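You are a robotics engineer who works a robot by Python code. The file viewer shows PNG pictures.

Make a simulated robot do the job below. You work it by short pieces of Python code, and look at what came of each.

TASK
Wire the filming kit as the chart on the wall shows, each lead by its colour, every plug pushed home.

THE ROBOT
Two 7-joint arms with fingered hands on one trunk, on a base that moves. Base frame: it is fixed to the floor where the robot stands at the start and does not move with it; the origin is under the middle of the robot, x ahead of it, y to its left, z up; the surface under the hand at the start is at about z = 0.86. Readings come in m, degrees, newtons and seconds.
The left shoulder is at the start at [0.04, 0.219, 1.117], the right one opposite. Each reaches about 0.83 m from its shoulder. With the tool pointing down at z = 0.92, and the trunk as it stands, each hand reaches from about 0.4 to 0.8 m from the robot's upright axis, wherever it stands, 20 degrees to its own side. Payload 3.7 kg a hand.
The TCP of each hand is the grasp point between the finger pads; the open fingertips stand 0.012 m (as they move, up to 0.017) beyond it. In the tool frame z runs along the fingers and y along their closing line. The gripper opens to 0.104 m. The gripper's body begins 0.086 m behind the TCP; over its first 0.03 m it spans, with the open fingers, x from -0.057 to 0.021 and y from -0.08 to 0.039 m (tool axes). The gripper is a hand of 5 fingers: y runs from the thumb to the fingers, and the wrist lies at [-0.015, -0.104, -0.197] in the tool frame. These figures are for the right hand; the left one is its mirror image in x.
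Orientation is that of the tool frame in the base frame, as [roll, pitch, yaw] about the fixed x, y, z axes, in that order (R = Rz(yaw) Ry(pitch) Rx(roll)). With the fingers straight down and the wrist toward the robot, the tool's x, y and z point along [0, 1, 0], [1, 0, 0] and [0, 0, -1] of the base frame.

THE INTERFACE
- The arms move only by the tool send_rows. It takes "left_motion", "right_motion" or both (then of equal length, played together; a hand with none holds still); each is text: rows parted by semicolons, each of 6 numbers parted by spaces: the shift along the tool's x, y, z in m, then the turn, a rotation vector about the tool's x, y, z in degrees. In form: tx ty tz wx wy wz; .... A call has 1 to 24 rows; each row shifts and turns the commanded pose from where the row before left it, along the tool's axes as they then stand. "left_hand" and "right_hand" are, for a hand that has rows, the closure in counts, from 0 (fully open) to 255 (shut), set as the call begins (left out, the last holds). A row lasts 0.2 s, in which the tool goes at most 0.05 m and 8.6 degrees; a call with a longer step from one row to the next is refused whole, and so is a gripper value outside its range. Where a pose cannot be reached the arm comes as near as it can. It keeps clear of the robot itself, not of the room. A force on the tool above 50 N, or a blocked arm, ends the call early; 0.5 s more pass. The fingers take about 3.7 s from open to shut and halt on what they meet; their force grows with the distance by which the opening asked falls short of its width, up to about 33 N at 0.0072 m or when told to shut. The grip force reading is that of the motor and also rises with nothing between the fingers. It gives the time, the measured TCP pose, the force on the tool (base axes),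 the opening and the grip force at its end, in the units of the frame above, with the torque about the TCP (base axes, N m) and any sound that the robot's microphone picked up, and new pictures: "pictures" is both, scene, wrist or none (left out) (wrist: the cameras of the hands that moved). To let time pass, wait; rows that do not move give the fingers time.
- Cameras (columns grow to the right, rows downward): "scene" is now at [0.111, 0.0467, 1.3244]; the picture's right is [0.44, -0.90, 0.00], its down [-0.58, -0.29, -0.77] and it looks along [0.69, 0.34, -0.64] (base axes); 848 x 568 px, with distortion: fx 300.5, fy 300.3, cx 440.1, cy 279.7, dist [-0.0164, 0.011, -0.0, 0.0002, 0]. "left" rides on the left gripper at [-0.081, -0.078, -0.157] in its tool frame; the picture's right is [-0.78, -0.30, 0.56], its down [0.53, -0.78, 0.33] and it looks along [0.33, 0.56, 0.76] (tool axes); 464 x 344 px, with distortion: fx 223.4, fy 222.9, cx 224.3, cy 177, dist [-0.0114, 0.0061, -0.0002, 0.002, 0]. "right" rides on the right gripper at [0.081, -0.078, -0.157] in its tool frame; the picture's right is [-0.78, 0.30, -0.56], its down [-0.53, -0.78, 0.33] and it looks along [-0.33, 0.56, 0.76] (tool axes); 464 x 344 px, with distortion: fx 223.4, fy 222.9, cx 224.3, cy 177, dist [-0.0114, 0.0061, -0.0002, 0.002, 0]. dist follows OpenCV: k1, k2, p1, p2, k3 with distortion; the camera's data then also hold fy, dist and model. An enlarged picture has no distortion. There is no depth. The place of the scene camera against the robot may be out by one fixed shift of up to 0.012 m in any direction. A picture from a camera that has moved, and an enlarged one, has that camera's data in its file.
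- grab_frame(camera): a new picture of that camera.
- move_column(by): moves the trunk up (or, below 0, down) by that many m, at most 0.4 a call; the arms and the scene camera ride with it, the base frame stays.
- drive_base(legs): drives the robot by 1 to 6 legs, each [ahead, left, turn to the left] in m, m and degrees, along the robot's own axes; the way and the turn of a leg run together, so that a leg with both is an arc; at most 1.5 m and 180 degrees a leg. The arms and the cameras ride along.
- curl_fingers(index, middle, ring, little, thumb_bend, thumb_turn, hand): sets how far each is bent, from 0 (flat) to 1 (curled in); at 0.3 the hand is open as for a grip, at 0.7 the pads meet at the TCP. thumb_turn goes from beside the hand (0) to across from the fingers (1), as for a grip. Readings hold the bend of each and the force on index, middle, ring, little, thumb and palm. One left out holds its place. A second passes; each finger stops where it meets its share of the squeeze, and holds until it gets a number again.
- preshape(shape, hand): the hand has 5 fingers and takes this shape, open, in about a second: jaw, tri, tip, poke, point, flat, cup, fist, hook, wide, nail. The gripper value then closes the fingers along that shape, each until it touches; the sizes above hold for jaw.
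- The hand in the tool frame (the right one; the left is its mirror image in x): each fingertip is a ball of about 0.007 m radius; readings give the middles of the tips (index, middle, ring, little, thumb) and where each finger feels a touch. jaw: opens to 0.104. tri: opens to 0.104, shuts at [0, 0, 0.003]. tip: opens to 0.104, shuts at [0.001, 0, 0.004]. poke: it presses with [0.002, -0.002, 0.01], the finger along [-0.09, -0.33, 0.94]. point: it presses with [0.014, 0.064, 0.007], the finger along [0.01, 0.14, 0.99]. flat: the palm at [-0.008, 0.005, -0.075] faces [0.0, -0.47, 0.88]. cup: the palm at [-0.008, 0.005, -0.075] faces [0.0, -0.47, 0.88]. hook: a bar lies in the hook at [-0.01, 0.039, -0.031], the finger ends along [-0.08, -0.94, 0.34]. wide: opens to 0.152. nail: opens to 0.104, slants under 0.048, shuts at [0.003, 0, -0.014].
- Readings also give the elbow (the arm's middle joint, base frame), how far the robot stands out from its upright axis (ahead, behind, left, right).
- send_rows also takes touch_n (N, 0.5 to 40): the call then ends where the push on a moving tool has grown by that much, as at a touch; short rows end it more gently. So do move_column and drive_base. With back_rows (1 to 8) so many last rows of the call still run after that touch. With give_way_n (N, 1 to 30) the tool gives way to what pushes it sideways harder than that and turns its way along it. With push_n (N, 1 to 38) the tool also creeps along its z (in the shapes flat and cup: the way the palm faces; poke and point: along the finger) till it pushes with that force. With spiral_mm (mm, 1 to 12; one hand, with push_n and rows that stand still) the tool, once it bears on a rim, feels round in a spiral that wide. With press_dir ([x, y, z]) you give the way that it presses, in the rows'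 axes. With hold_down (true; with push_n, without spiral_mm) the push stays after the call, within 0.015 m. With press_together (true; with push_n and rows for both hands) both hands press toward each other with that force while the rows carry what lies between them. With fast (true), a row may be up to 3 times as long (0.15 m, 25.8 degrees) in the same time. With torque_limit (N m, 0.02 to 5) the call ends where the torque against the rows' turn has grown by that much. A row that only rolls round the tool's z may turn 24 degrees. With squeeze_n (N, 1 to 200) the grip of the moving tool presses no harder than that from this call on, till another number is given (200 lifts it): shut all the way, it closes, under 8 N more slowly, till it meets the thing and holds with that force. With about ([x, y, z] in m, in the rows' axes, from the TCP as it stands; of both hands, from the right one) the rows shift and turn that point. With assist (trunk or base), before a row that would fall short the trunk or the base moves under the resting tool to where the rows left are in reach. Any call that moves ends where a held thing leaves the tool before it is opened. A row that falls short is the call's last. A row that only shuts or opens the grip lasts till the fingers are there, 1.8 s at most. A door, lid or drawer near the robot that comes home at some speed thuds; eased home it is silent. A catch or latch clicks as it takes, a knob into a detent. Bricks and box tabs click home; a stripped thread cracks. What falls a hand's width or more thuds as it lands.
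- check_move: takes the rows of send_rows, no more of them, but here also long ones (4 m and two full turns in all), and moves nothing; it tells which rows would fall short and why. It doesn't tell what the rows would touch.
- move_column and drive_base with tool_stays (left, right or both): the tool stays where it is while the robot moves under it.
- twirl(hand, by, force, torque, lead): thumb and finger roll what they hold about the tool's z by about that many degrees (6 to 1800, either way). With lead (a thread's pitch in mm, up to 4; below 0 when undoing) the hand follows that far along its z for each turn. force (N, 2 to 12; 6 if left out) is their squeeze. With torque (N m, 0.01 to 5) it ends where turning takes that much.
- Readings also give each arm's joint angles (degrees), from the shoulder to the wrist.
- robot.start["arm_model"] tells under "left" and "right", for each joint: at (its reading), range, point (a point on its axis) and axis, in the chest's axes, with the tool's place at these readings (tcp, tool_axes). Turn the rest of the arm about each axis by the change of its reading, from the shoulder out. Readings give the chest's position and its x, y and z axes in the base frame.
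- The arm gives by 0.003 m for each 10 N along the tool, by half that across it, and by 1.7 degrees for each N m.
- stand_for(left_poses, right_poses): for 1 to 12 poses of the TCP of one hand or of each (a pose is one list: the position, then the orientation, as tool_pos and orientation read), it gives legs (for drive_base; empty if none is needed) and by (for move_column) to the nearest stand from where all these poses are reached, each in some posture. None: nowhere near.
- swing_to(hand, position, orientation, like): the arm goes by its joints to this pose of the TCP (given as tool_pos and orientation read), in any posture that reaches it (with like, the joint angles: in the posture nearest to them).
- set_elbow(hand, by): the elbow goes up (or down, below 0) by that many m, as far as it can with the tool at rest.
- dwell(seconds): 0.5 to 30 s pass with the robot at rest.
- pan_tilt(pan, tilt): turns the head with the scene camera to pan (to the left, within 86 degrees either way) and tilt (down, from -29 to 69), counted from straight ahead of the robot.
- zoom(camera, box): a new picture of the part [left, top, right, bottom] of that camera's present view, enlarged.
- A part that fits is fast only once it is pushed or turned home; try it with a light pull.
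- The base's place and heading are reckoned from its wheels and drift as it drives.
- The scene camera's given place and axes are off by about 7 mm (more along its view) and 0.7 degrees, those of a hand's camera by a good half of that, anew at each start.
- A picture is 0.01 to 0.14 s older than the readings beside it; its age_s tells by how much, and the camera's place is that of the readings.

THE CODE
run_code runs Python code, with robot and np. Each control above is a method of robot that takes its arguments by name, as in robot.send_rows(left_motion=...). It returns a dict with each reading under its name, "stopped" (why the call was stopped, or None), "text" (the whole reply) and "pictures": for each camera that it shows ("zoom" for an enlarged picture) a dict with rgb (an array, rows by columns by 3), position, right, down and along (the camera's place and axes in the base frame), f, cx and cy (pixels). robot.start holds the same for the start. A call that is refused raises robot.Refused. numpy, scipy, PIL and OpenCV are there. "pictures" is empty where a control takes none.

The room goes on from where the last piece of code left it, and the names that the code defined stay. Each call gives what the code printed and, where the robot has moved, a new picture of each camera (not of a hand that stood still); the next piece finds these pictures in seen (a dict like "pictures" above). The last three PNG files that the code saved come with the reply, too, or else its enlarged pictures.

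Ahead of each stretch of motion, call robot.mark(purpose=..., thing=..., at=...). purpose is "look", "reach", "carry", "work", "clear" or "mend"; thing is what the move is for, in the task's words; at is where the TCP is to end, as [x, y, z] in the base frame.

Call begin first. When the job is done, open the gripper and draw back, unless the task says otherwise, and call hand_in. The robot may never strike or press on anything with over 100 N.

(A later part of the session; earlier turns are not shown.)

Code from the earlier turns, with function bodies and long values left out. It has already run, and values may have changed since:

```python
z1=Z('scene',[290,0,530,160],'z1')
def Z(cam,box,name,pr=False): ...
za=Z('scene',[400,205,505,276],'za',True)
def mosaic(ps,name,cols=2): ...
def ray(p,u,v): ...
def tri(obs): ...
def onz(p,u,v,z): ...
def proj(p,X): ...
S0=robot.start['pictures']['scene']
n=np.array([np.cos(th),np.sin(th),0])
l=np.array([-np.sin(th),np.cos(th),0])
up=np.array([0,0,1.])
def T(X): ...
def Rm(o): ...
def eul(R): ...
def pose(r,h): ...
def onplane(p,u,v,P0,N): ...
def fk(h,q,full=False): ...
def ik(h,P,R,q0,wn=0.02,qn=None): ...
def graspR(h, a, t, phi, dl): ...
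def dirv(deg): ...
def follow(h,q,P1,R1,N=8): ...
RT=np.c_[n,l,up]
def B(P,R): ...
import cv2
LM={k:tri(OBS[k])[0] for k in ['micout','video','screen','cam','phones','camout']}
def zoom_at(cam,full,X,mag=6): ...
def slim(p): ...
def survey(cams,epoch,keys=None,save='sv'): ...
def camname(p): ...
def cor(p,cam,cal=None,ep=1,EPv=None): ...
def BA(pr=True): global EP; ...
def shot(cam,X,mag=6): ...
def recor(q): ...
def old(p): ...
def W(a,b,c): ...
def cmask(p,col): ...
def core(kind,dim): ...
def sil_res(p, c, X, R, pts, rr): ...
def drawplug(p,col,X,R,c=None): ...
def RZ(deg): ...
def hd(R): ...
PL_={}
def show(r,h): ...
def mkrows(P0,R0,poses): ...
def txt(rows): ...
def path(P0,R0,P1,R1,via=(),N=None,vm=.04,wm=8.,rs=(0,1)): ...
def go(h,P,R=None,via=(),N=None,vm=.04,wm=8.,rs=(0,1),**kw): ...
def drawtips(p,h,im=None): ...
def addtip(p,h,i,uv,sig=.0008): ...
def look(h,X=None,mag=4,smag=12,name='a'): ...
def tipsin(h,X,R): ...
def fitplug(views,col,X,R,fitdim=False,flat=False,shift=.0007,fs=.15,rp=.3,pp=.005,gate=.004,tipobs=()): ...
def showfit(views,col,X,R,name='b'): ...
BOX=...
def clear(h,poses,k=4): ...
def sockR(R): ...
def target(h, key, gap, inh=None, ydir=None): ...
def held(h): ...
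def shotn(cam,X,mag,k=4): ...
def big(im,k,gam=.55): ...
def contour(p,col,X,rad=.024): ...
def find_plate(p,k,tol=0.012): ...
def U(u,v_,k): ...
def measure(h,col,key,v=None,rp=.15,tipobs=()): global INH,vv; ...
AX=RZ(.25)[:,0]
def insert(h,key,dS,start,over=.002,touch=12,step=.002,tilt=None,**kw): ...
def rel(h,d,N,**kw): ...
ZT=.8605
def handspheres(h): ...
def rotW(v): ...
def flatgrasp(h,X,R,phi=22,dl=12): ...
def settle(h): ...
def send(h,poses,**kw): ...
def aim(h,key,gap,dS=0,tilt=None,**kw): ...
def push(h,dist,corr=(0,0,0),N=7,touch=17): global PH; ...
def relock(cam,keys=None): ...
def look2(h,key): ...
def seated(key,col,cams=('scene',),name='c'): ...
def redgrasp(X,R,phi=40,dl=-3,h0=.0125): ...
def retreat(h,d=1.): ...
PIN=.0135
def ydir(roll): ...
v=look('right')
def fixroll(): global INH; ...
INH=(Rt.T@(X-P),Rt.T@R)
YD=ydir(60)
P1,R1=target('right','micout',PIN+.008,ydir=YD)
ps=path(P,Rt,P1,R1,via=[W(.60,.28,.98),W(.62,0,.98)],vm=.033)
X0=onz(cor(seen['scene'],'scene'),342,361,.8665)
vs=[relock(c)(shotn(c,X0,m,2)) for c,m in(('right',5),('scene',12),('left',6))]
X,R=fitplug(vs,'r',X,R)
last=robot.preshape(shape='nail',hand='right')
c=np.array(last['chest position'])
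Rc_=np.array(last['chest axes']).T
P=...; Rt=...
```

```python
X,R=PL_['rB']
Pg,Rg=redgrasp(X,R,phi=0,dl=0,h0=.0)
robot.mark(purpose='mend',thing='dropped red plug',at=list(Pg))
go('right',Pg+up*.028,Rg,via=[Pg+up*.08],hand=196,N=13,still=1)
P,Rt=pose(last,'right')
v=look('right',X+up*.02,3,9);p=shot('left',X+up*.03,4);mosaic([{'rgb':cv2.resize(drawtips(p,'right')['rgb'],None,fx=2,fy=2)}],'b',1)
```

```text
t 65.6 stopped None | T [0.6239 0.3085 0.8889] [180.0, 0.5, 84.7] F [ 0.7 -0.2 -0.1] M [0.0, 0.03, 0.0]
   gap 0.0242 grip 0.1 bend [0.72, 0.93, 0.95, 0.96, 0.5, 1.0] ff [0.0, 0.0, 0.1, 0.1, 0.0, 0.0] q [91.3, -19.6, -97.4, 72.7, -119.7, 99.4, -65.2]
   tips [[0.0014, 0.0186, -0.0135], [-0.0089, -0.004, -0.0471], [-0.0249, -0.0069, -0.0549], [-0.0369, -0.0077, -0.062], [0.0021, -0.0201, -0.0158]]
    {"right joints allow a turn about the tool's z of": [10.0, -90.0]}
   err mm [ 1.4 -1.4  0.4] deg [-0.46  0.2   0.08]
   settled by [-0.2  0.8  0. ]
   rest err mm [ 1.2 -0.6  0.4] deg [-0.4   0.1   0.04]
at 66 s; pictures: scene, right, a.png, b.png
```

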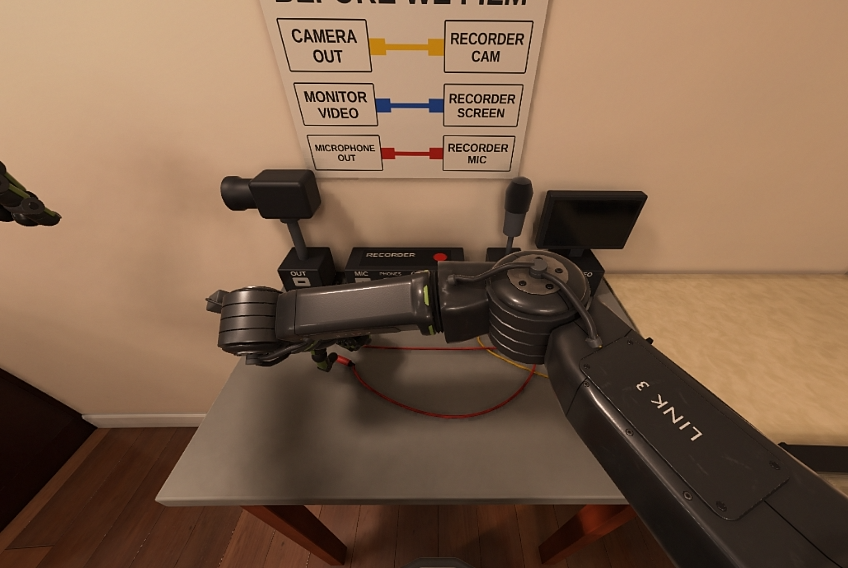

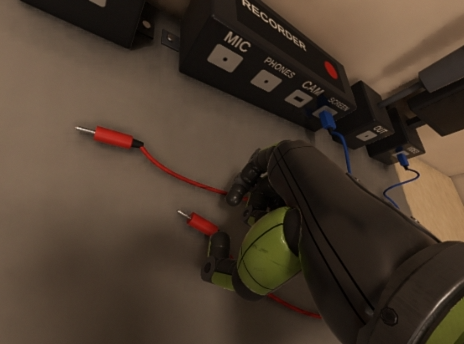

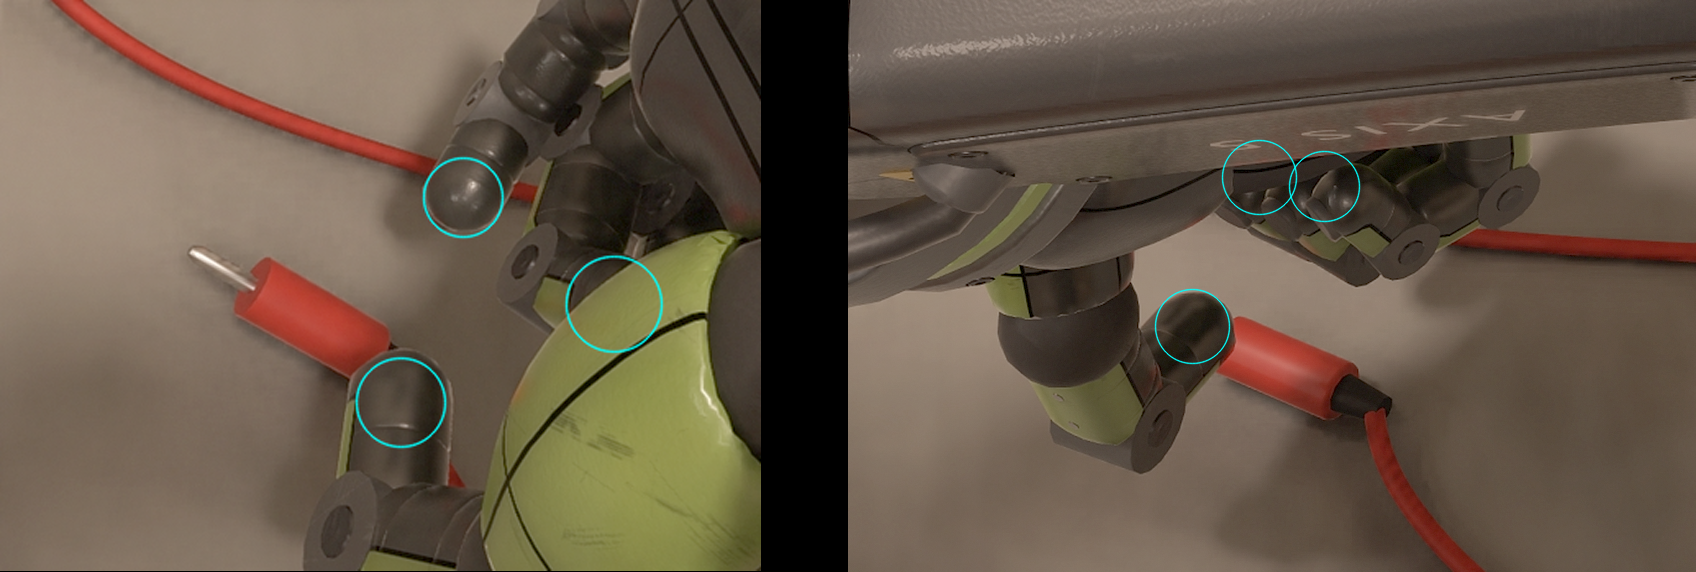

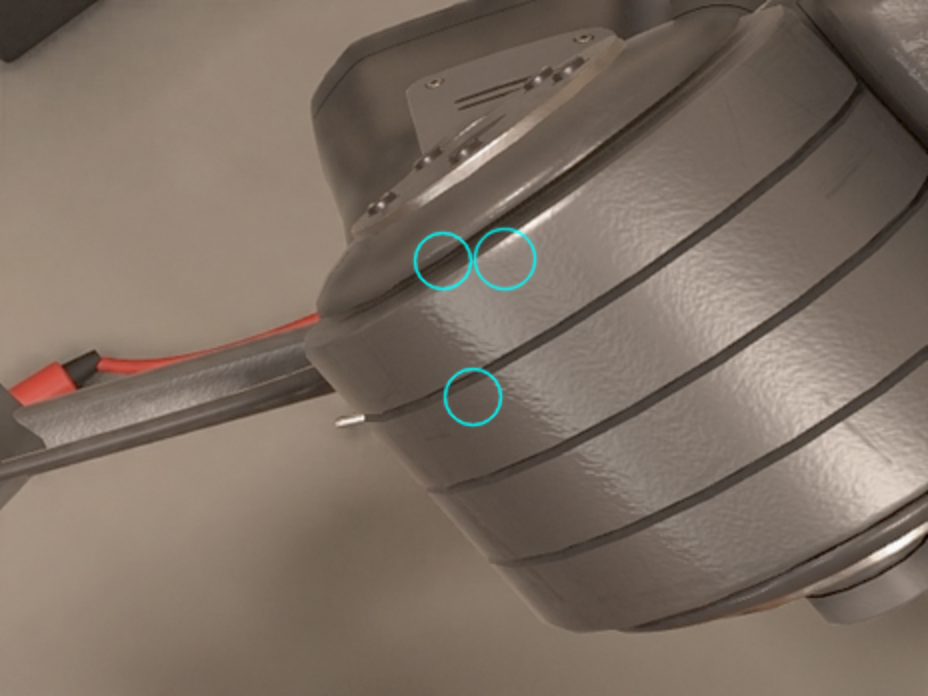

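```python
X,R=fitplug(v,'r',*PL_['rB'],pp=.001);print(T(X),hd(R),fitplug.sd)
tp=np.array(last['right_fingertips']);mid=(tp[0]+tp[4])/2+[0,.0005,0]
a=R[:,0].copy();a[2]=0
Pg=X-a*.004-Rg@mid;Pg[2]=ZT-.002
go('right',Pg,Rg,N=3)
send('right',[],still=2,push_n=3)
v=look('right',X);tipsin('right',X,R)
```

```text
[0.6245 0.3141 0.8667] [ 65.8  -0.7 -10.9  79.1] [0.5 0.5 0.7 2.3 4.1 0.9]
t 66.7 stopped None | T [0.6227 0.3081 0.8572] [-179.8, 0.1, 84.6] F [ 0.1 -0.  -0.4] M [-0.03, 0.03, 0.02]
   gap 0.0242 grip 0.0 bend [0.71, 0.93, 0.95, 0.96, 0.5, 1.0] ff [0.0, 0.1, 0.1, 0.0, 0.0, 0.0] q [84.4, -19.2, -97.1, 72.5, -126.7, 99.5, -65.0]
   tips [[0.0014, 0.0186, -0.0135], [-0.0089, -0.004, -0.0471], [-0.0249, -0.0069, -0.0549], [-0.0369, -0.0077, -0.062], [0.0021, -0.0201, -0.0158]]
    {"right joints allow a turn about the tool's z of": [10.0, -90.0]}
   err mm [ 0.3 -0.6 -1.3] deg [-0.01  0.22 -0.02]
   settled by [-0.9  1.   1. ]
   rest err mm [-0.6  0.3 -0.3] deg [0.18 0.22 0.06]
t 67.4 stopped None | T [0.6218 0.3097 0.855 ] [-179.8, 0.0, 84.6] F [-0.3 -0.1  0.6] M [-0.03, 0.0, 0.02]
   gap 0.0242 grip 0.1 bend [0.71, 0.93, 0.95, 0.96, 0.5, 1.0] ff [0.0, 0.0, 0.0, 0.1, 0.1, 0.0] q [84.2, -19.2, -97.4, 72.5, -126.8, 99.3, -64.8]
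   tips [[0.0014, 0.0186, -0.0135], [-0.0089, -0.004, -0.0471], [-0.0249, -0.0069, -0.0549], [-0.0369, -0.0077, -0.062], [0.0021, -0.0201, -0.0158]]
    {'left_mean force': [-0.07, -0.45, -0.22], 'right_mean force': [-0.31, 0.25, 0.0], "right joints allow a turn about the tool's z of": [10.0, -90.0]}
   settled by [ 0.1 -0.1  0.3]
tips in plug frame mm (index, middle, thumb) [[-3.7, -18.2, -1.5], [-14.7, -2.6, 35.7], [-3.4, 19.3, 8.3]]
at 67 s; pictures: scene, right, a.png
```

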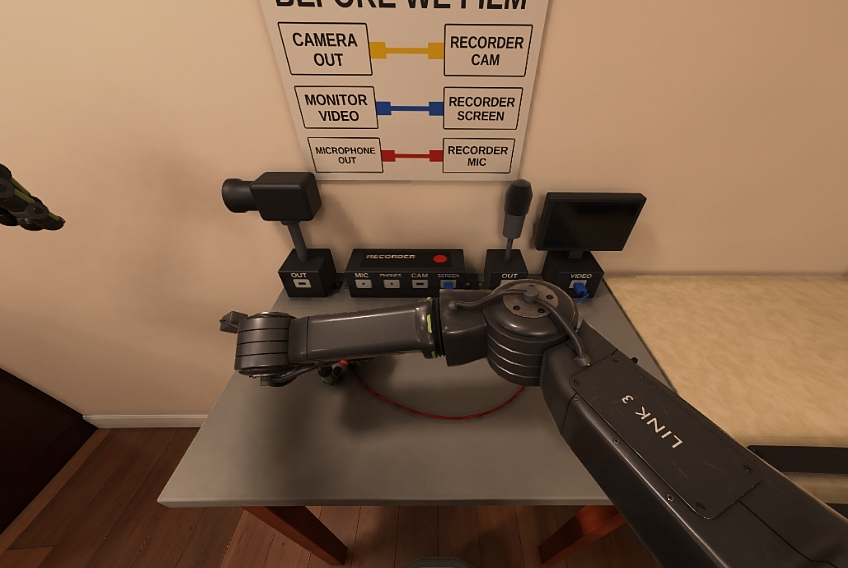

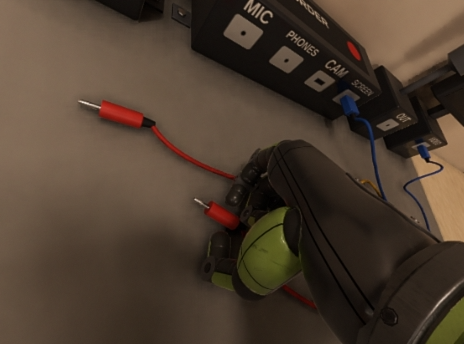

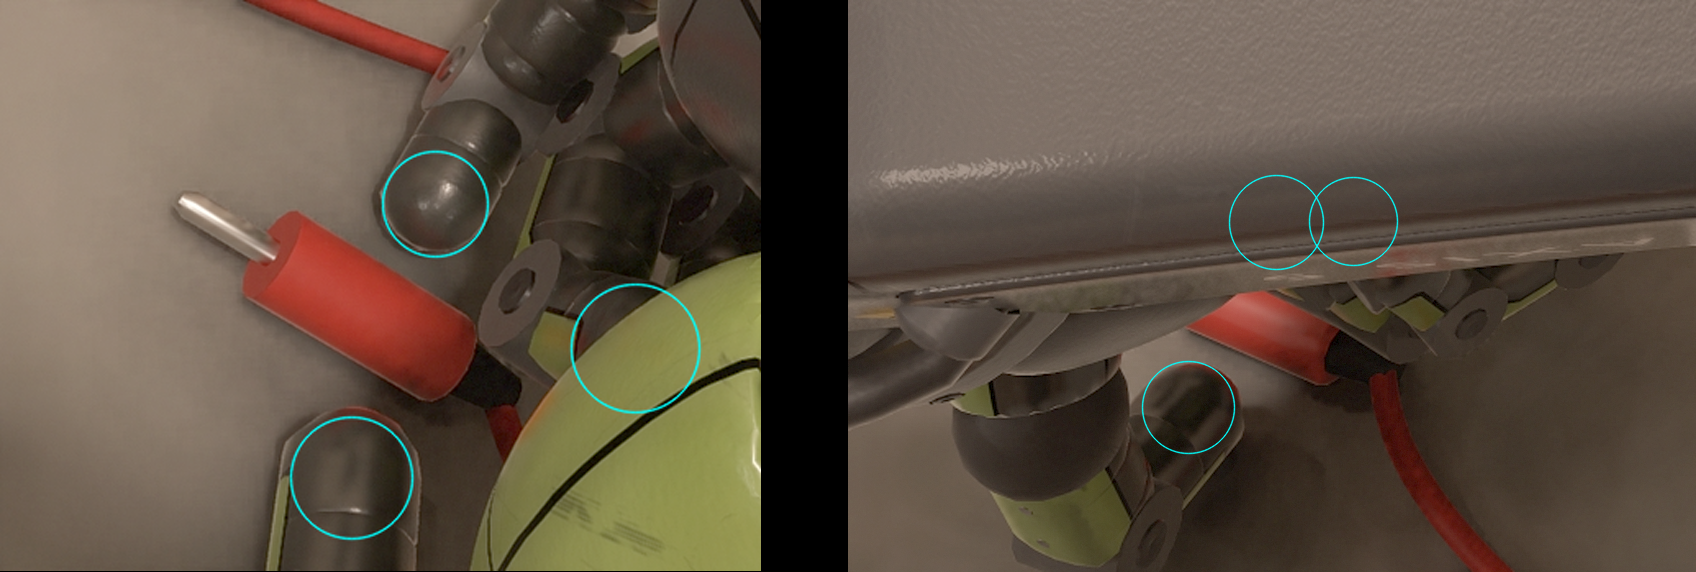

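```python
send('right',[],still=3,push_n=3)
if max(last['right_finger forces'])>.4:
    send('right',[],still=7,push_n=3,hand=255,squeeze_n=5)
v=look('right',X)
X,R=fitplug(v,'r',X,RZ(66),pp=.002);R=RZ(hd(R)[0]);print(T(X),hd(R),fitplug.sd);tipsin('right',X,R)
```

```text
t 68.3 stopped None | T [0.622  0.309  0.8533] [-179.9, 0.0, 84.6] F [ 0.7 -0.3  2.2] M [0.01, 0.03, 0.01]
   gap 0.0238 grip 0.1 bend [0.72, 0.93, 0.95, 0.96, 0.5, 1.0] ff [1.9, 0.1, 0.1, 0.0, 0.1, 0.0] q [83.9, -19.3, -97.7, 72.2, -127.0, 98.9, -64.8]
   tips [[0.0014, 0.0186, -0.0135], [-0.0089, -0.004, -0.0471], [-0.0249, -0.0069, -0.0549], [-0.0369, -0.0077, -0.062], [0.0021, -0.0201, -0.0158]]
    {'left_mean force': [0.13, -0.03, 0.12], 'right_mean force': [0.19, 0.04, 0.07], 'right_touch': [[0.0056, 0.0145, -0.0066], None, None, None, None], "right joints allow a turn about the tool's z of": [10.0, -90.0]}
   settled by [ 1.4 -0.7  0.2]
t 70.8 stopped None | T [0.6219 0.309  0.8534] [-179.9, 0.0, 84.6] F [ 1.2 -0.2  3.2] M [0.05, -0.06, 0.01]
   gap 0.0075 grip 4.5 bend [0.75, 0.99, 1.0, 1.0, 0.5, 1.0] ff [6.7, 0.0, 0.0, 0.0, 4.2, 0.0] q [84.0, -19.3, -97.7, 72.3, -127.0, 98.9, -64.7]
   tips [[0.0042, 0.0096, -0.0144], [-0.0072, -0.0036, -0.0568], [-0.0244, -0.0055, -0.0645], [-0.0366, -0.0055, -0.0685], [0.0022, -0.0121, -0.0148]]
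    {'left_mean force': [0.01, -0.09, 0.16], 'right_mean force': [0.95, 0.39, 2.65], 'right_touch': [[0.0048, 0.0084, -0.0109], None, None, None, [0.0036, -0.0067, -0.0149]], "right joints allow a turn about the tool's z of": [10.0, -90.0]}
   settled by [ 1.4 -0.6  0.2]
[0.623  0.3152 0.8671] [65.9  0.   0.  90. ] [ 0.6  0.7  0.9  3.5 10.4  2.3]
tips in plug frame mm (index, middle, thumb) [[-1.8, -12.7, 0.9], [-13.4, 0.4, 43.2], [-4.0, 9.0, 1.3]]
at 71 s; pictures: scene, right, a.png
```

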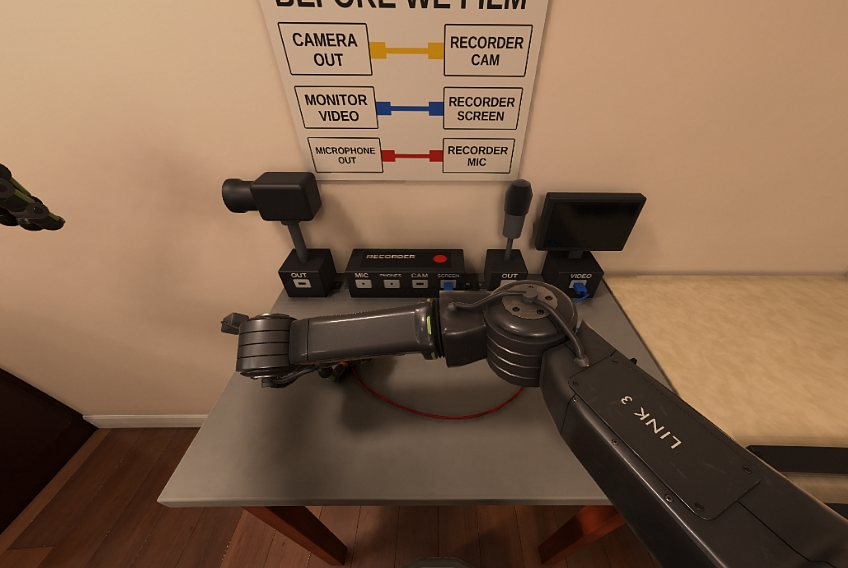

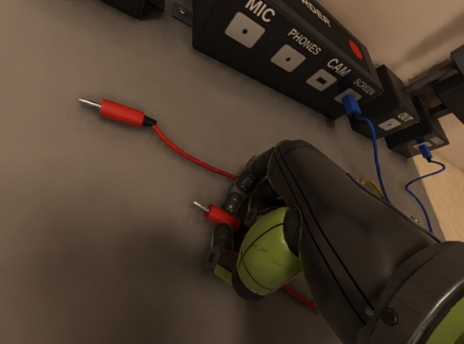

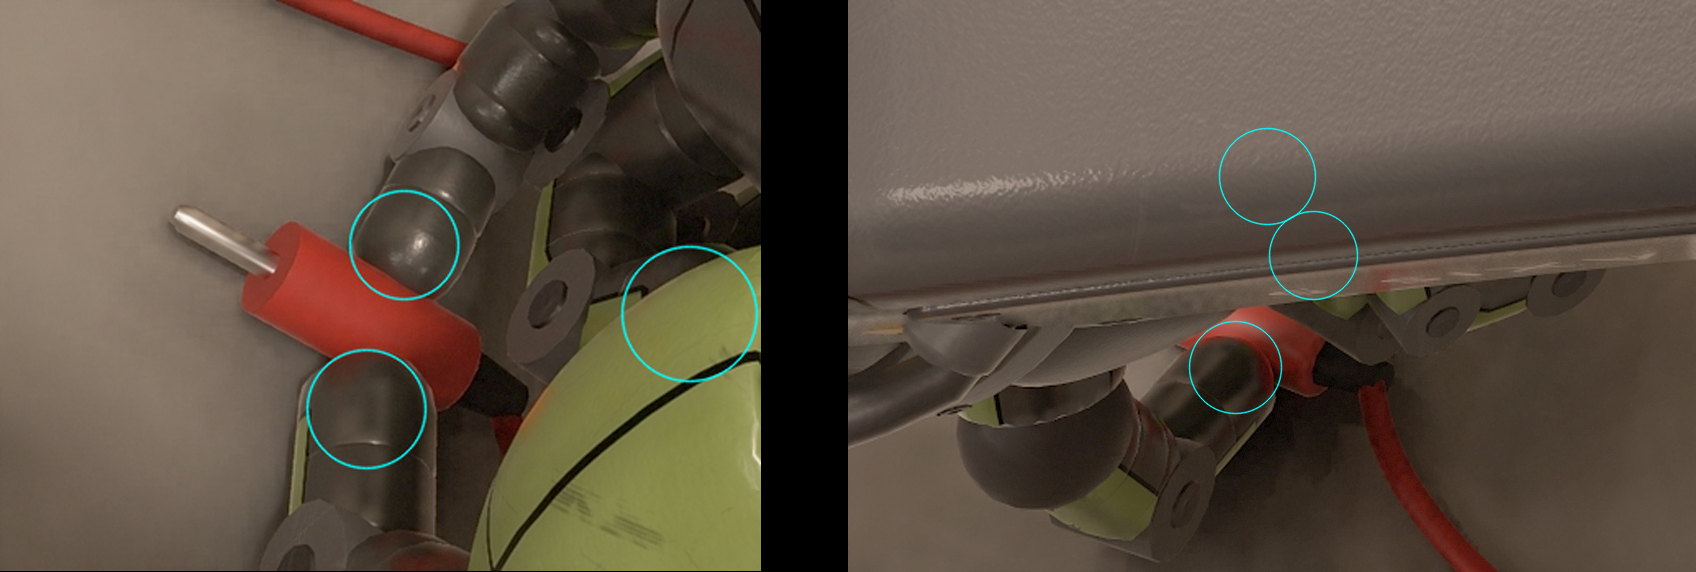

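```python
P,Rt=pose(last,'right');INH=(Rt.T@(X-P),Rt.T@R);fixroll()
YD=ydir(5)
robot.mark(purpose='carry',thing='red plug to microphone OUT',at=list(target('right','micout',PIN+.008,ydir=YD)[0]))
rel('right',up*.024,3)
v=look('right',held('right')[0])
X,R=fitplug(v,'r',*held('right'),pp=.002,rp=.1);print(T(X),hd(R),fitplug.sd);tipsin('right',X,R);showfit(v,'r',X,R,'a')
P,Rt=pose(last,'right');INH=(Rt.T@(X-P),Rt.T@R);fixroll();print(INH)
_hs2=handspheres
def handspheres(h):
    if last[h+'_shape']!='nail': return _hs2(h)
    S=[s for s in _hs2(h) if s[2] not in('index','middle','pip','thumb')]
    for c,r_,nm in(([.006,.026,-.022],.01,'index'),([.008,.04,-.04],.011,'index'),([.009,.034,-.06],.01,'index'),([.01,.028,-.079],.014,'index'),([-.009,.02,-.03],.011,'middle'),([.002,-.033,-.026],.012,'thumb'),([.001,-.032,-.055],.014,'thumb'),([0,-.03,-.085],.02,'thumb')): S.append((np.array(c),r_,nm))
    return S
for ro in(-5,0,5,10):
    clear('right',[target('right','micout',0,ydir=ydir(ro))],6)
P1,R1=target('right','micout',PIN+.008,ydir=YD)
ps=path(P,Rt,P1,R1,via=[W(.61,.25,.94),W(.66,0,.96)],vm=.03)
clear('right',ps);send('right',ps,check=True)
```

```text
t 71.8 stopped None | T [0.6215 0.3086 0.8763] [-179.8, 0.0, 84.6] F [-0.1  0.   1.2] M [0.05, -0.02, -0.07]
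   gap 0.0072 grip 5.3 bend [0.75, 0.99, 1.0, 1.0, 0.5, 1.0] ff [3.9, 0.0, 0.0, 0.0, 3.8, 0.0] q [86.5, -18.8, -95.6, 73.6, -125.2, 100.8, -65.4]
   tips [[0.0042, 0.0096, -0.0144], [-0.0072, -0.0036, -0.0568], [-0.0251, -0.0048, -0.0649], [-0.0366, -0.0055, -0.0685], [0.0022, -0.0121, -0.0148]]
    {'right_touch': [[0.0034, 0.0042, -0.0129], None, None, None, [0.0033, -0.0071, -0.0144]], "right joints allow a turn about the tool's z of": [10.0, -90.0]}
   err mm [-1.9  0.2 -1.3] deg [-0.09  0.25 -0.02]
   settled by [ 0.4  0.1 -1. ]
   rest err mm [-1.5  0.3 -2.2] deg [0.14 0.27 0.06]
[0.6218 0.3155 0.8892] [66.7 -1.1  1.5 88.1] [0.6 0.6 0.8 2.3 4.8 1.2]
tips in plug frame mm (index, middle, thumb) [[-2.1, -12.4, 0.7], [-14.5, 1.7, 42.6], [-4.1, 9.3, 0.6]]
(array([ 0.0063, -0.0028, -0.0139]), array([[ 0.9997, -0.0029,  0.0232],
       [-0.0029, -1.    ,  0.    ],
       [ 0.0232, -0.0001, -0.9997]]))
clearance [(('index', 'micb'), (0.0028, 0)), (('thumb', 'micb'), (0.007, 0)), (('cam', 'wall'), (0.0151, 0)), (('middle', 'micb'), (0.0192, 0)), (('wrist', 'mic'), (0.0224, 0)), (('bracket', 'wall'), (0.0251, 0))]
clearance [(('index', 'micb'), (0.0034, 0)), (('thumb', 'micb'), (0.007, 0)), (('cam', 'wall'), (0.0151, 0)), (('middle', 'micb'), (0.0192, 0)), (('wrist', 'mic'), (0.0207, 0)), (('bracket', 'wall'), (0.0251, 0))]
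clearance [(('index', 'micb'), (0.0043, 0)), (('thumb', 'micb'), (0.0069, 0)), (('cam', 'wall'), (0.015, 0)), (('middle', 'micb'), (0.0192, 0)), (('wrist', 'mic'), (0.0204, 0)), (('cam', 'mic'), (0.0242, 0))]
clearance [(('index', 'micb'), (0.005, 0)), (('thumb', 'micb'), (0.0069, 0)), (('cam', 'mic'), (0.01, 0)), (('bracket', 'mic'), (0.0138, 0)), (('cam', 'wall'), (0.015, 0)), (('middle', 'micb'), (0.0192, 0))]
clearance [(('cam', 'mic'), (0.024, 13)), (('index', 'micb'), (0.0247, 13)), (('thumb', 'micb'), (0.0285, 13)), (('bracket', 'mic'), (0.0308, 13))]
14 every row is in reach
right fingertips at the last pose, as now bent (base frame): [[0.732, 0.215, 0.906], [0.717, 0.219, 0.949], [0.7, 0.215, 0.956], [0.689, 0.212, 0.961], [0.724, 0.235, 0.909]]
at 72 s; pictures: scene, right, a.png
```

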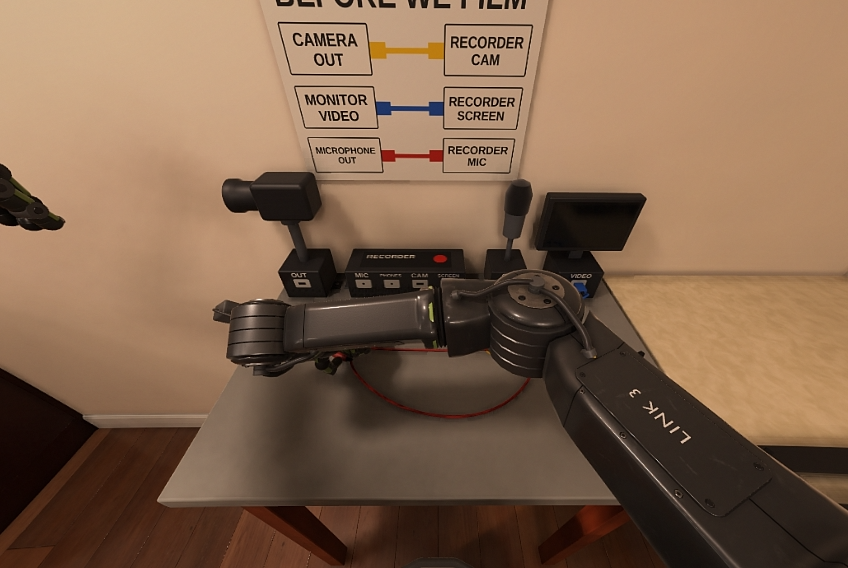

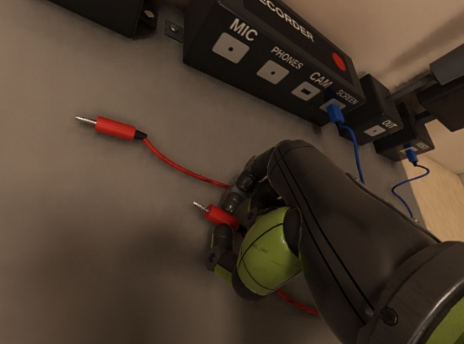

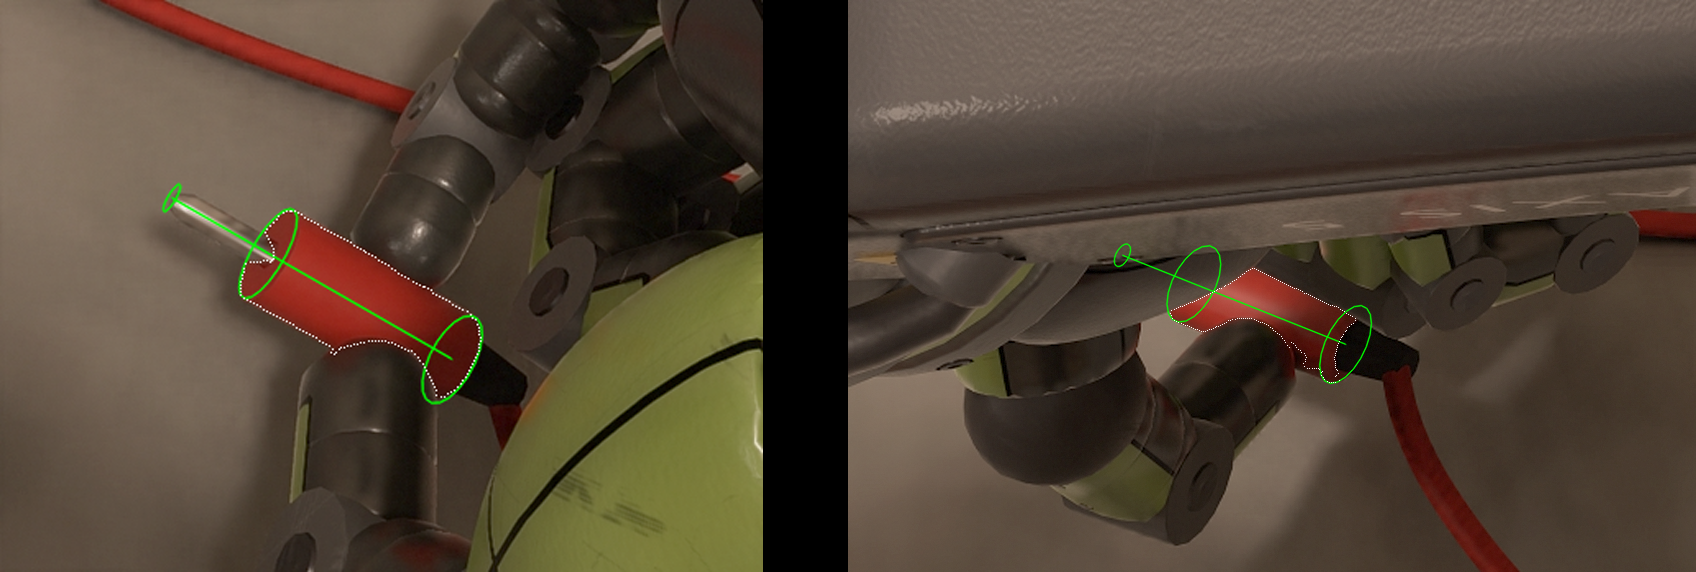

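```python
zz=old(z1);Xc=onplane(zz,757,537,n*.9,n);print(T(Xc))
p1=shot('scene',Xc,8);p2=shot('right',W(.89,.1,.938),4)
mosaic([p1,p2],'a')
zz2=old(za);print('rec top back right',T(onz(zz2,418,41,.9385)),'table back',T(onz(zz2,490,231,.8605)),'micbase back',T(onz(zz2,590,54,.9385)))
Sc=cor(seen['scene'],'scene');print('counter/wall',T(onz(Sc,700,276,.8605)))
print('floor/skirting',T(onz(old(S0),200,356,0)))
```

```text
[ 0.9    -0.0394  1.1014]
rec top back right [0.8882 0.0843 0.9385] table back [0.8945 0.0556 0.8605] micbase back [0.8879 0.0242 0.9385]
counter/wall [ 0.8896 -0.5255  0.8605]
floor/skirting [0.8777 1.3901 0.    ]
at 72 s; pictures: a.png
```

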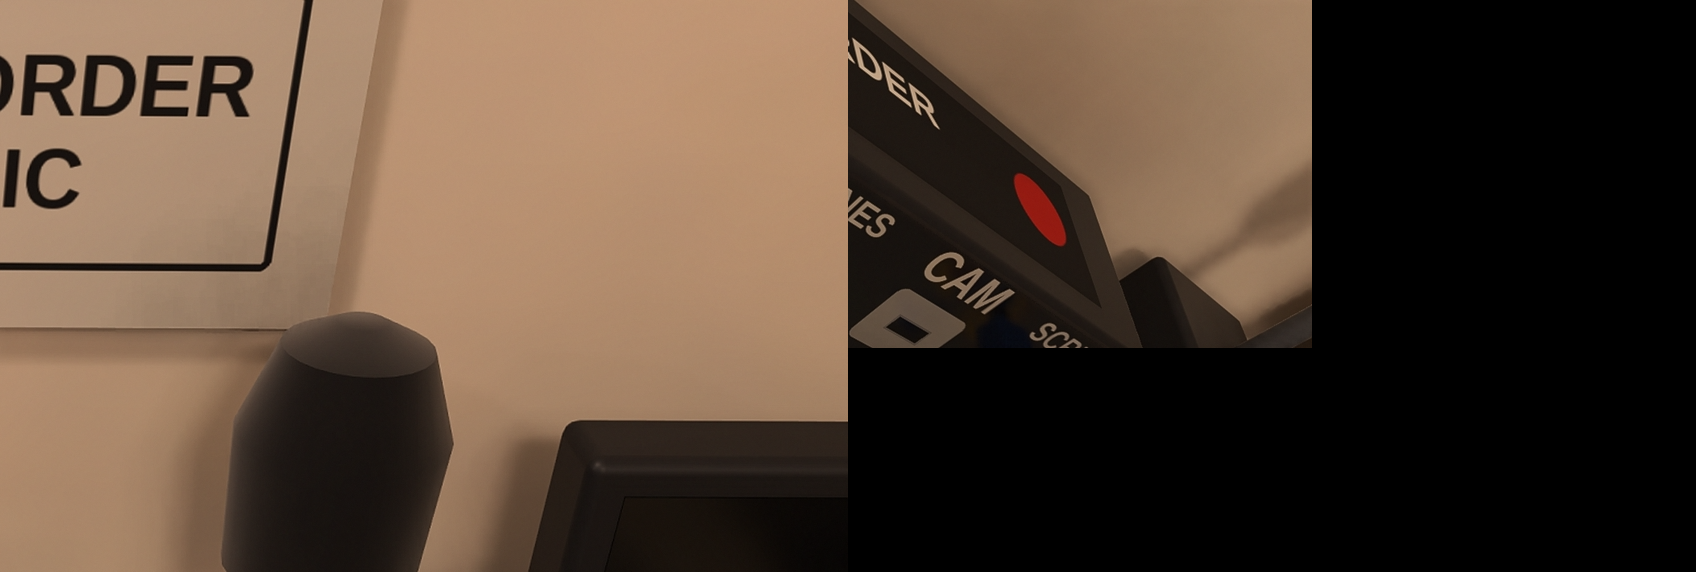

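```python
BOX['wall']=([.894,-2,0],[1,2,3])
r=send('right',ps,still=1)
if r['stopped'] is None:
    dS=measure('right','r','micout');fixroll();tipsin('right',*held('right'))
```

```text
t 75.2 stopped None | T [ 0.7607 -0.0126  0.8937] [-174.9, -1.7, 18.0] F [-0.9  0.1  1.1] M [0.01, -0.02, 0.0]
   gap 0.0071 grip 5.2 bend [0.75, 0.99, 1.0, 1.0, 0.5, 1.0] ff [4.0, 0.0, 0.1, 0.0, 3.7, 0.1] q [99.4, 11.6, -113.3, 63.4, -93.8, 98.6, -40.6]
   tips [[0.0042, 0.0096, -0.0144], [-0.0072, -0.0036, -0.0568], [-0.0251, -0.0048, -0.0649], [-0.0366, -0.0055, -0.0685], [0.0022, -0.0121, -0.0148]]
    {'right_touch': [[0.0018, 0.0038, -0.012], None, None, None, [0.0027, -0.0066, -0.014]], "right joints allow a turn about the tool's z of": [40.0, -120.0]}
   err mm [0.7 1.4 2. ] deg [ 0.1  -0.4  -0.04]
   settled by [-2.2  0.1 -1.9]
   rest err mm [-1.6  1.5  0.1] deg [ 0.04 -0.39 -0.07]
   relock right [] [0. 0. 0.] [0. 0. 0.]
   relock scene ['cam', 'phones', 'camout', 'mic', 'dot'] [ 0.5 -0.   0. ] [ 0.5  0.1 -0.4]
plug [ 0.7642 -0.012   0.9064] [ 1.2  2.6  2.8 86.1] sd [0.6 0.5 0.7 3.8 1.5 0.4] sh [[0.1, 0.6, 0.1], [-0.1, -0.6, -0.1]] cost 14.0
plate mm [None, None]
socket seen - map mm [0. 0. 0.]  tip - socket mm [-9.9  0.8  1.7]
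tips in plug frame mm (index, middle, thumb) [[-2.2, -11.4, 0.0], [-12.7, 2.1, 42.6], [-3.6, 10.4, 0.5]]
at 75 s; pictures: scene, right, b.png, a.png
```

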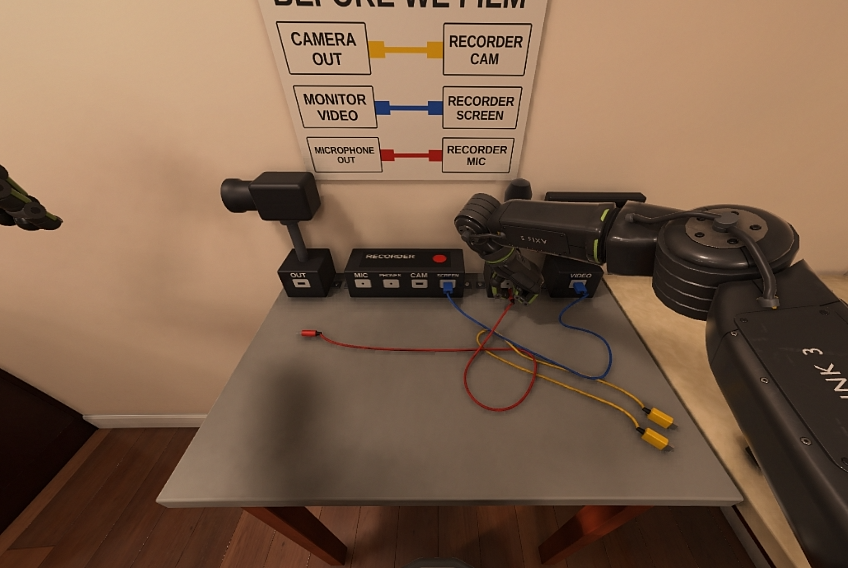

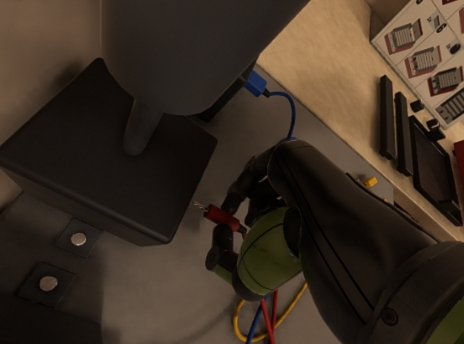

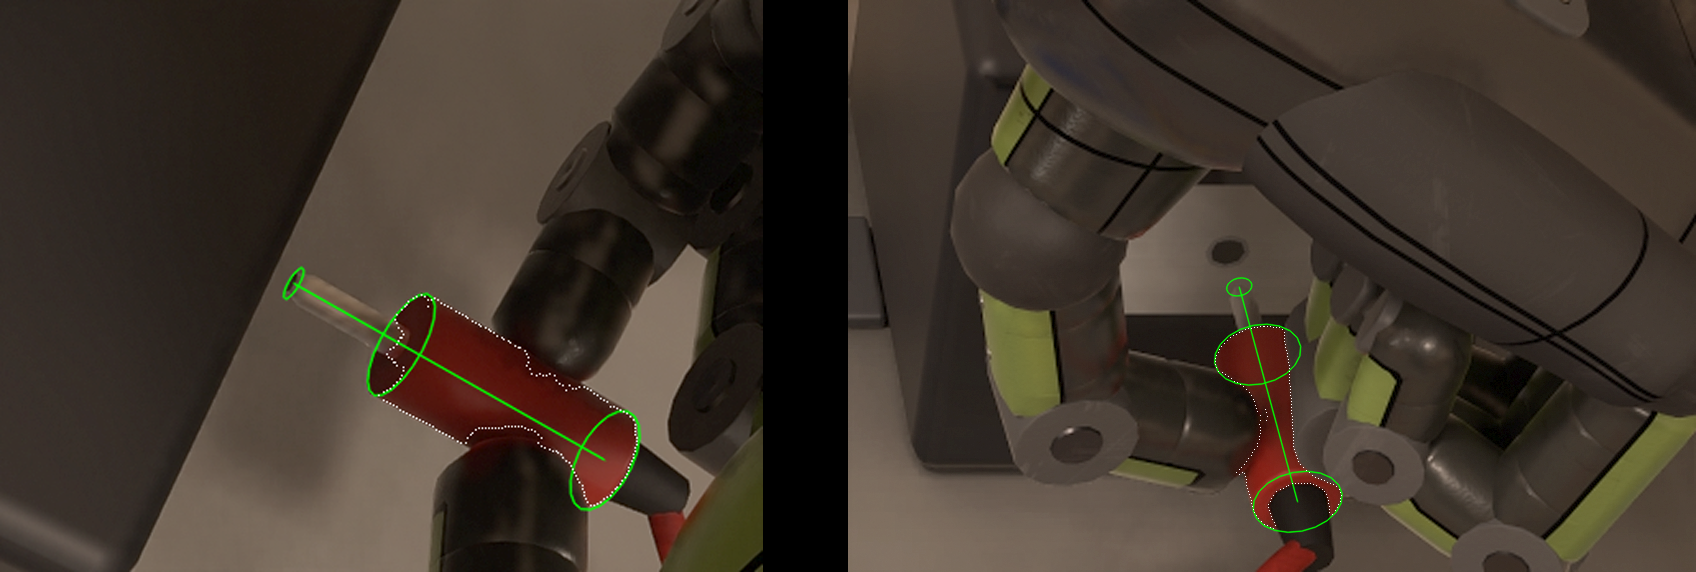

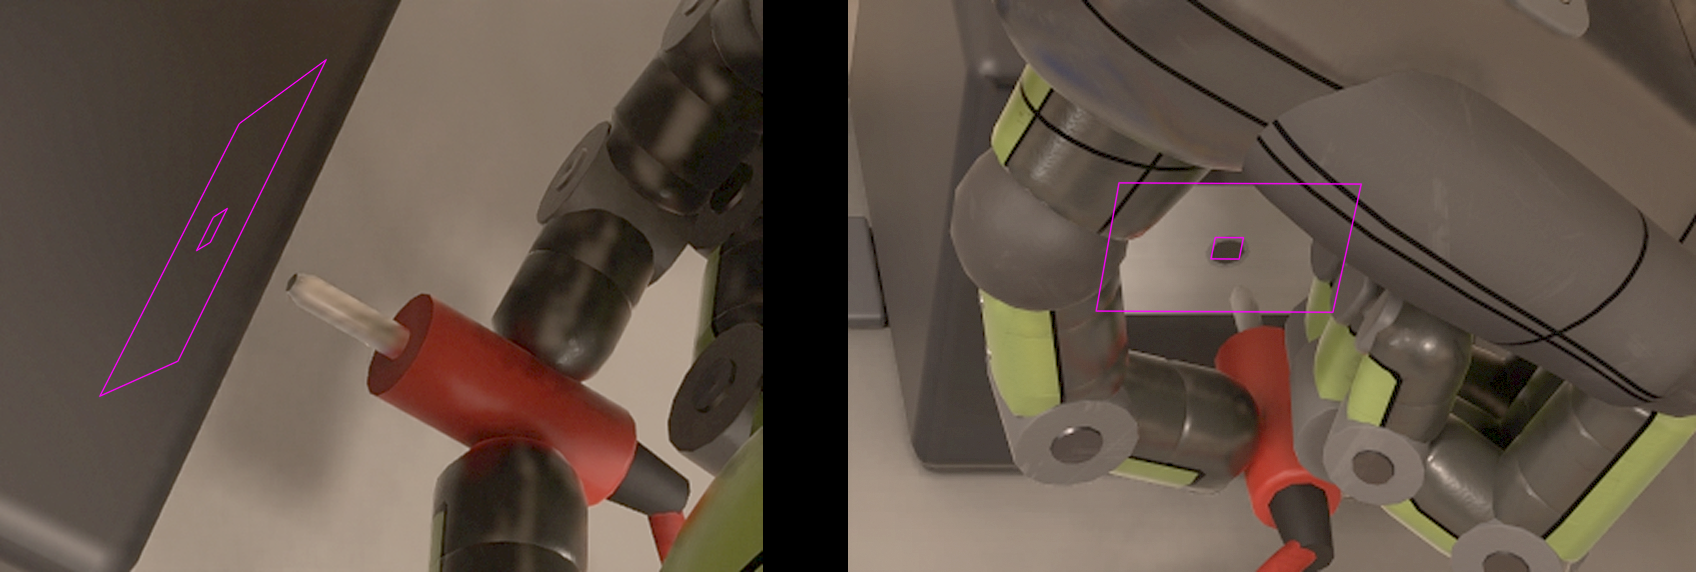

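```python
k=572/348
to=[(0,(.0273,0,0),U(293,282,k)),(0,(-.024,0,0),U(679,501,k)),(1,(.0273,0,0),np.array([391,290.])),(1,(-.024,0,0),np.array([463,556.]))]
dS=measure('right','r','micout',vv,tipobs=to);fixroll()
X,R=held('right');print([(proj(vv[i],X+fitplug.sh[i]+R@np.array(q))-uv).round(1) for i,q,uv in to])
for u,v_ in((400,2),(140,545)):
    o,d=ray(vv[0],*U(u,v_,k));o,d=T(o),T(d);nn=np.array([d[2],0,-d[0]]);nn/=np.linalg.norm(nn)
    print('edge check mm',[round(((o-np.array([.8015+r_,0,.9383-r_]))@nn-r_)*1000,1) for r_ in(.002,.003,.004)],nn)
```

```text
plug [ 0.7642 -0.0119  0.9067] [ 0.9  1.8  4.1 85.5] sd [0.6 0.5 0.7 3.4 1.2 0.3] sh [[0.3, 0.6, 0.1], [-0.3, -0.6, -0.1]] cost 16.5
plate mm [None, None]
socket seen - map mm [0. 0. 0.]  tip - socket mm [-9.9  0.8  1.6]
[array([-0. ,  0.5]), array([-3.2, -1.5]), array([ 0.1, -1. ]), array([ 0.5, -0.9])]
edge check mm [np.float64(-0.6), np.float64(-0.3), np.float64(-0.1)] [-0.966   0.      0.2585]
edge check mm [np.float64(-0.7), np.float64(-0.5), np.float64(-0.3)] [-0.9663  0.      0.2572]
at 75 s; pictures: b.png, a.png
```

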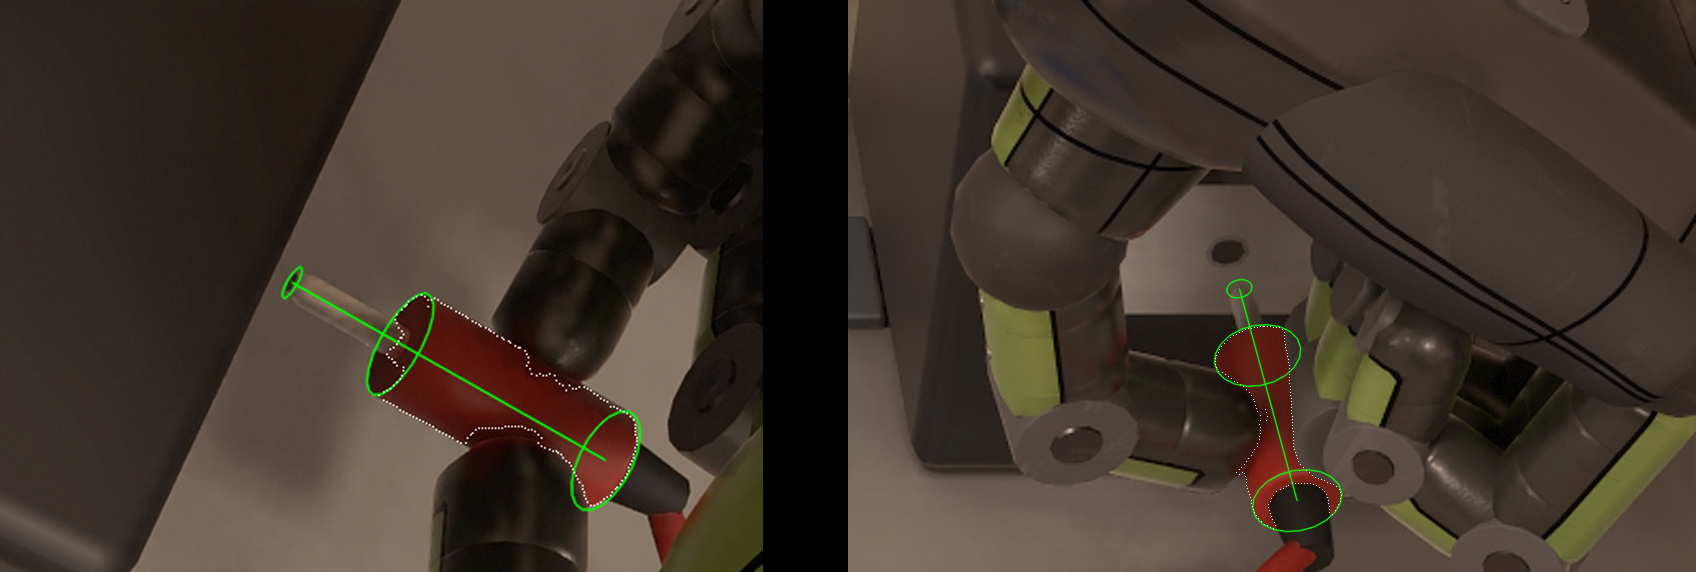

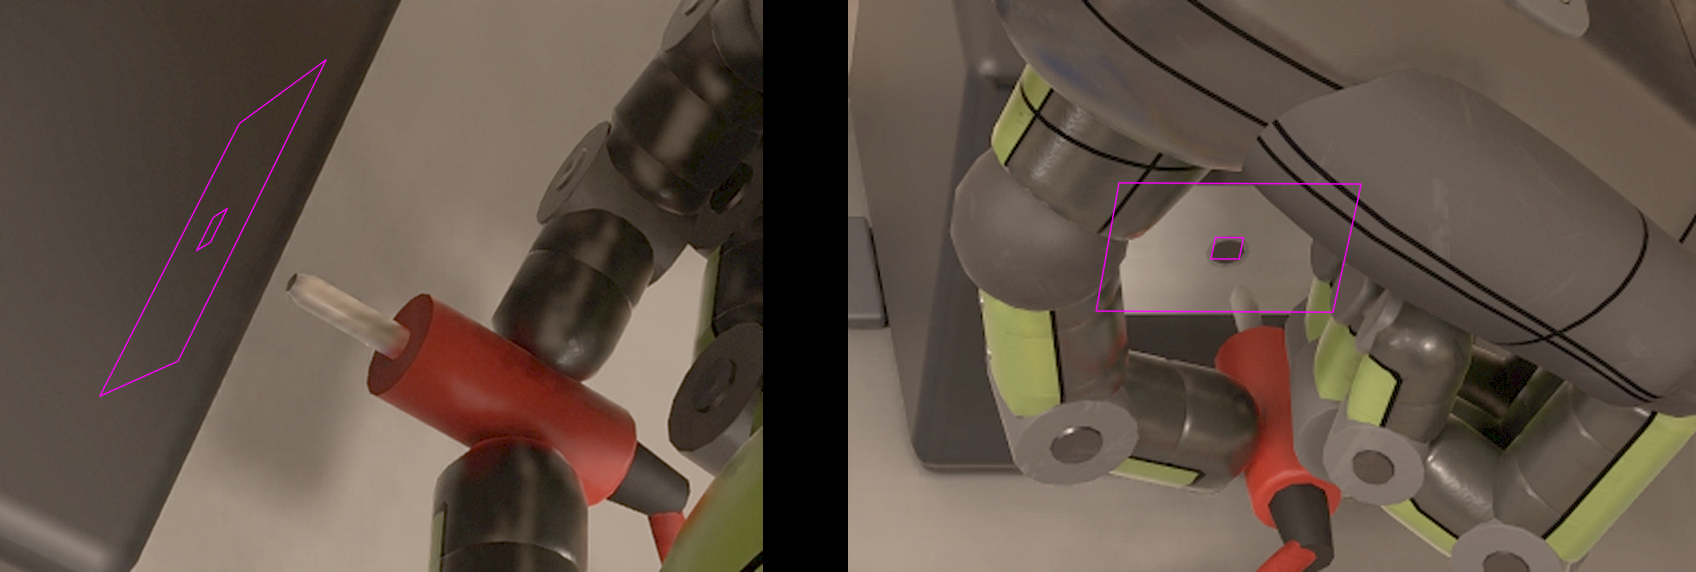

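```python
robot.mark(purpose='work',thing='red plug into microphone OUT',at=list(target('right','micout',0,ydir=YD)[0]))
rel('right',RT@np.array([.0083,-.0003,-.0016]),2)
dS=measure('right','r','micout',rp=.03);fixroll()
```

```text
t 76.0 stopped None | T [ 0.7673 -0.0135  0.8905] [-174.9, -1.7, 18.0] F [-0.2  0.7 -0.4] M [0.01, -0.04, -0.02]
   gap 0.0071 grip 4.9 bend [0.75, 0.99, 1.0, 1.0, 0.5, 1.0] ff [3.9, 0.0, 0.0, 0.0, 3.7, 0.1] q [98.8, 10.5, -113.4, 60.4, -94.1, 98.2, -42.4]
   tips [[0.0042, 0.0096, -0.0144], [-0.0072, -0.0036, -0.0568], [-0.0251, -0.0048, -0.0649], [-0.0366, -0.0055, -0.0685], [0.0022, -0.0121, -0.0148]]
    {'right_touch': [[0.0023, 0.0047, -0.0127], None, None, None, [0.0029, -0.007, -0.0147]], "right joints allow a turn about the tool's z of": [30.0, -120.0]}
   err mm [ 0.5 -0.7  0.3] deg [ 0.06 -0.01  0.03]
   settled by [0.1 0.9 0.6]
   rest err mm [0.6 0.2 0.9] deg [ 0.06 -0.11  0.07]
   relock right [] [0. 0. 0.] [0. 0. 0.]
   relock scene ['cam', 'phones', 'camout', 'mic', 'dot'] [ 0.5 -0.  -0.1] [ 0.4  0.  -0.4]
plug [ 0.7727 -0.0123  0.9053] [ 1.1  2.2  5.  84.5] sd [0.6 0.5 0.7 1.5 0.9 0.3] sh [[0.3, 0.8, 0.3], [-0.3, -0.8, -0.3]] cost 14.8
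plate mm [None, None]
socket seen - map mm [-0.  0.  0.]  tip - socket mm [-1.3  0.5  0.4]
at 76 s; pictures: scene, right, b.png, a.png
```

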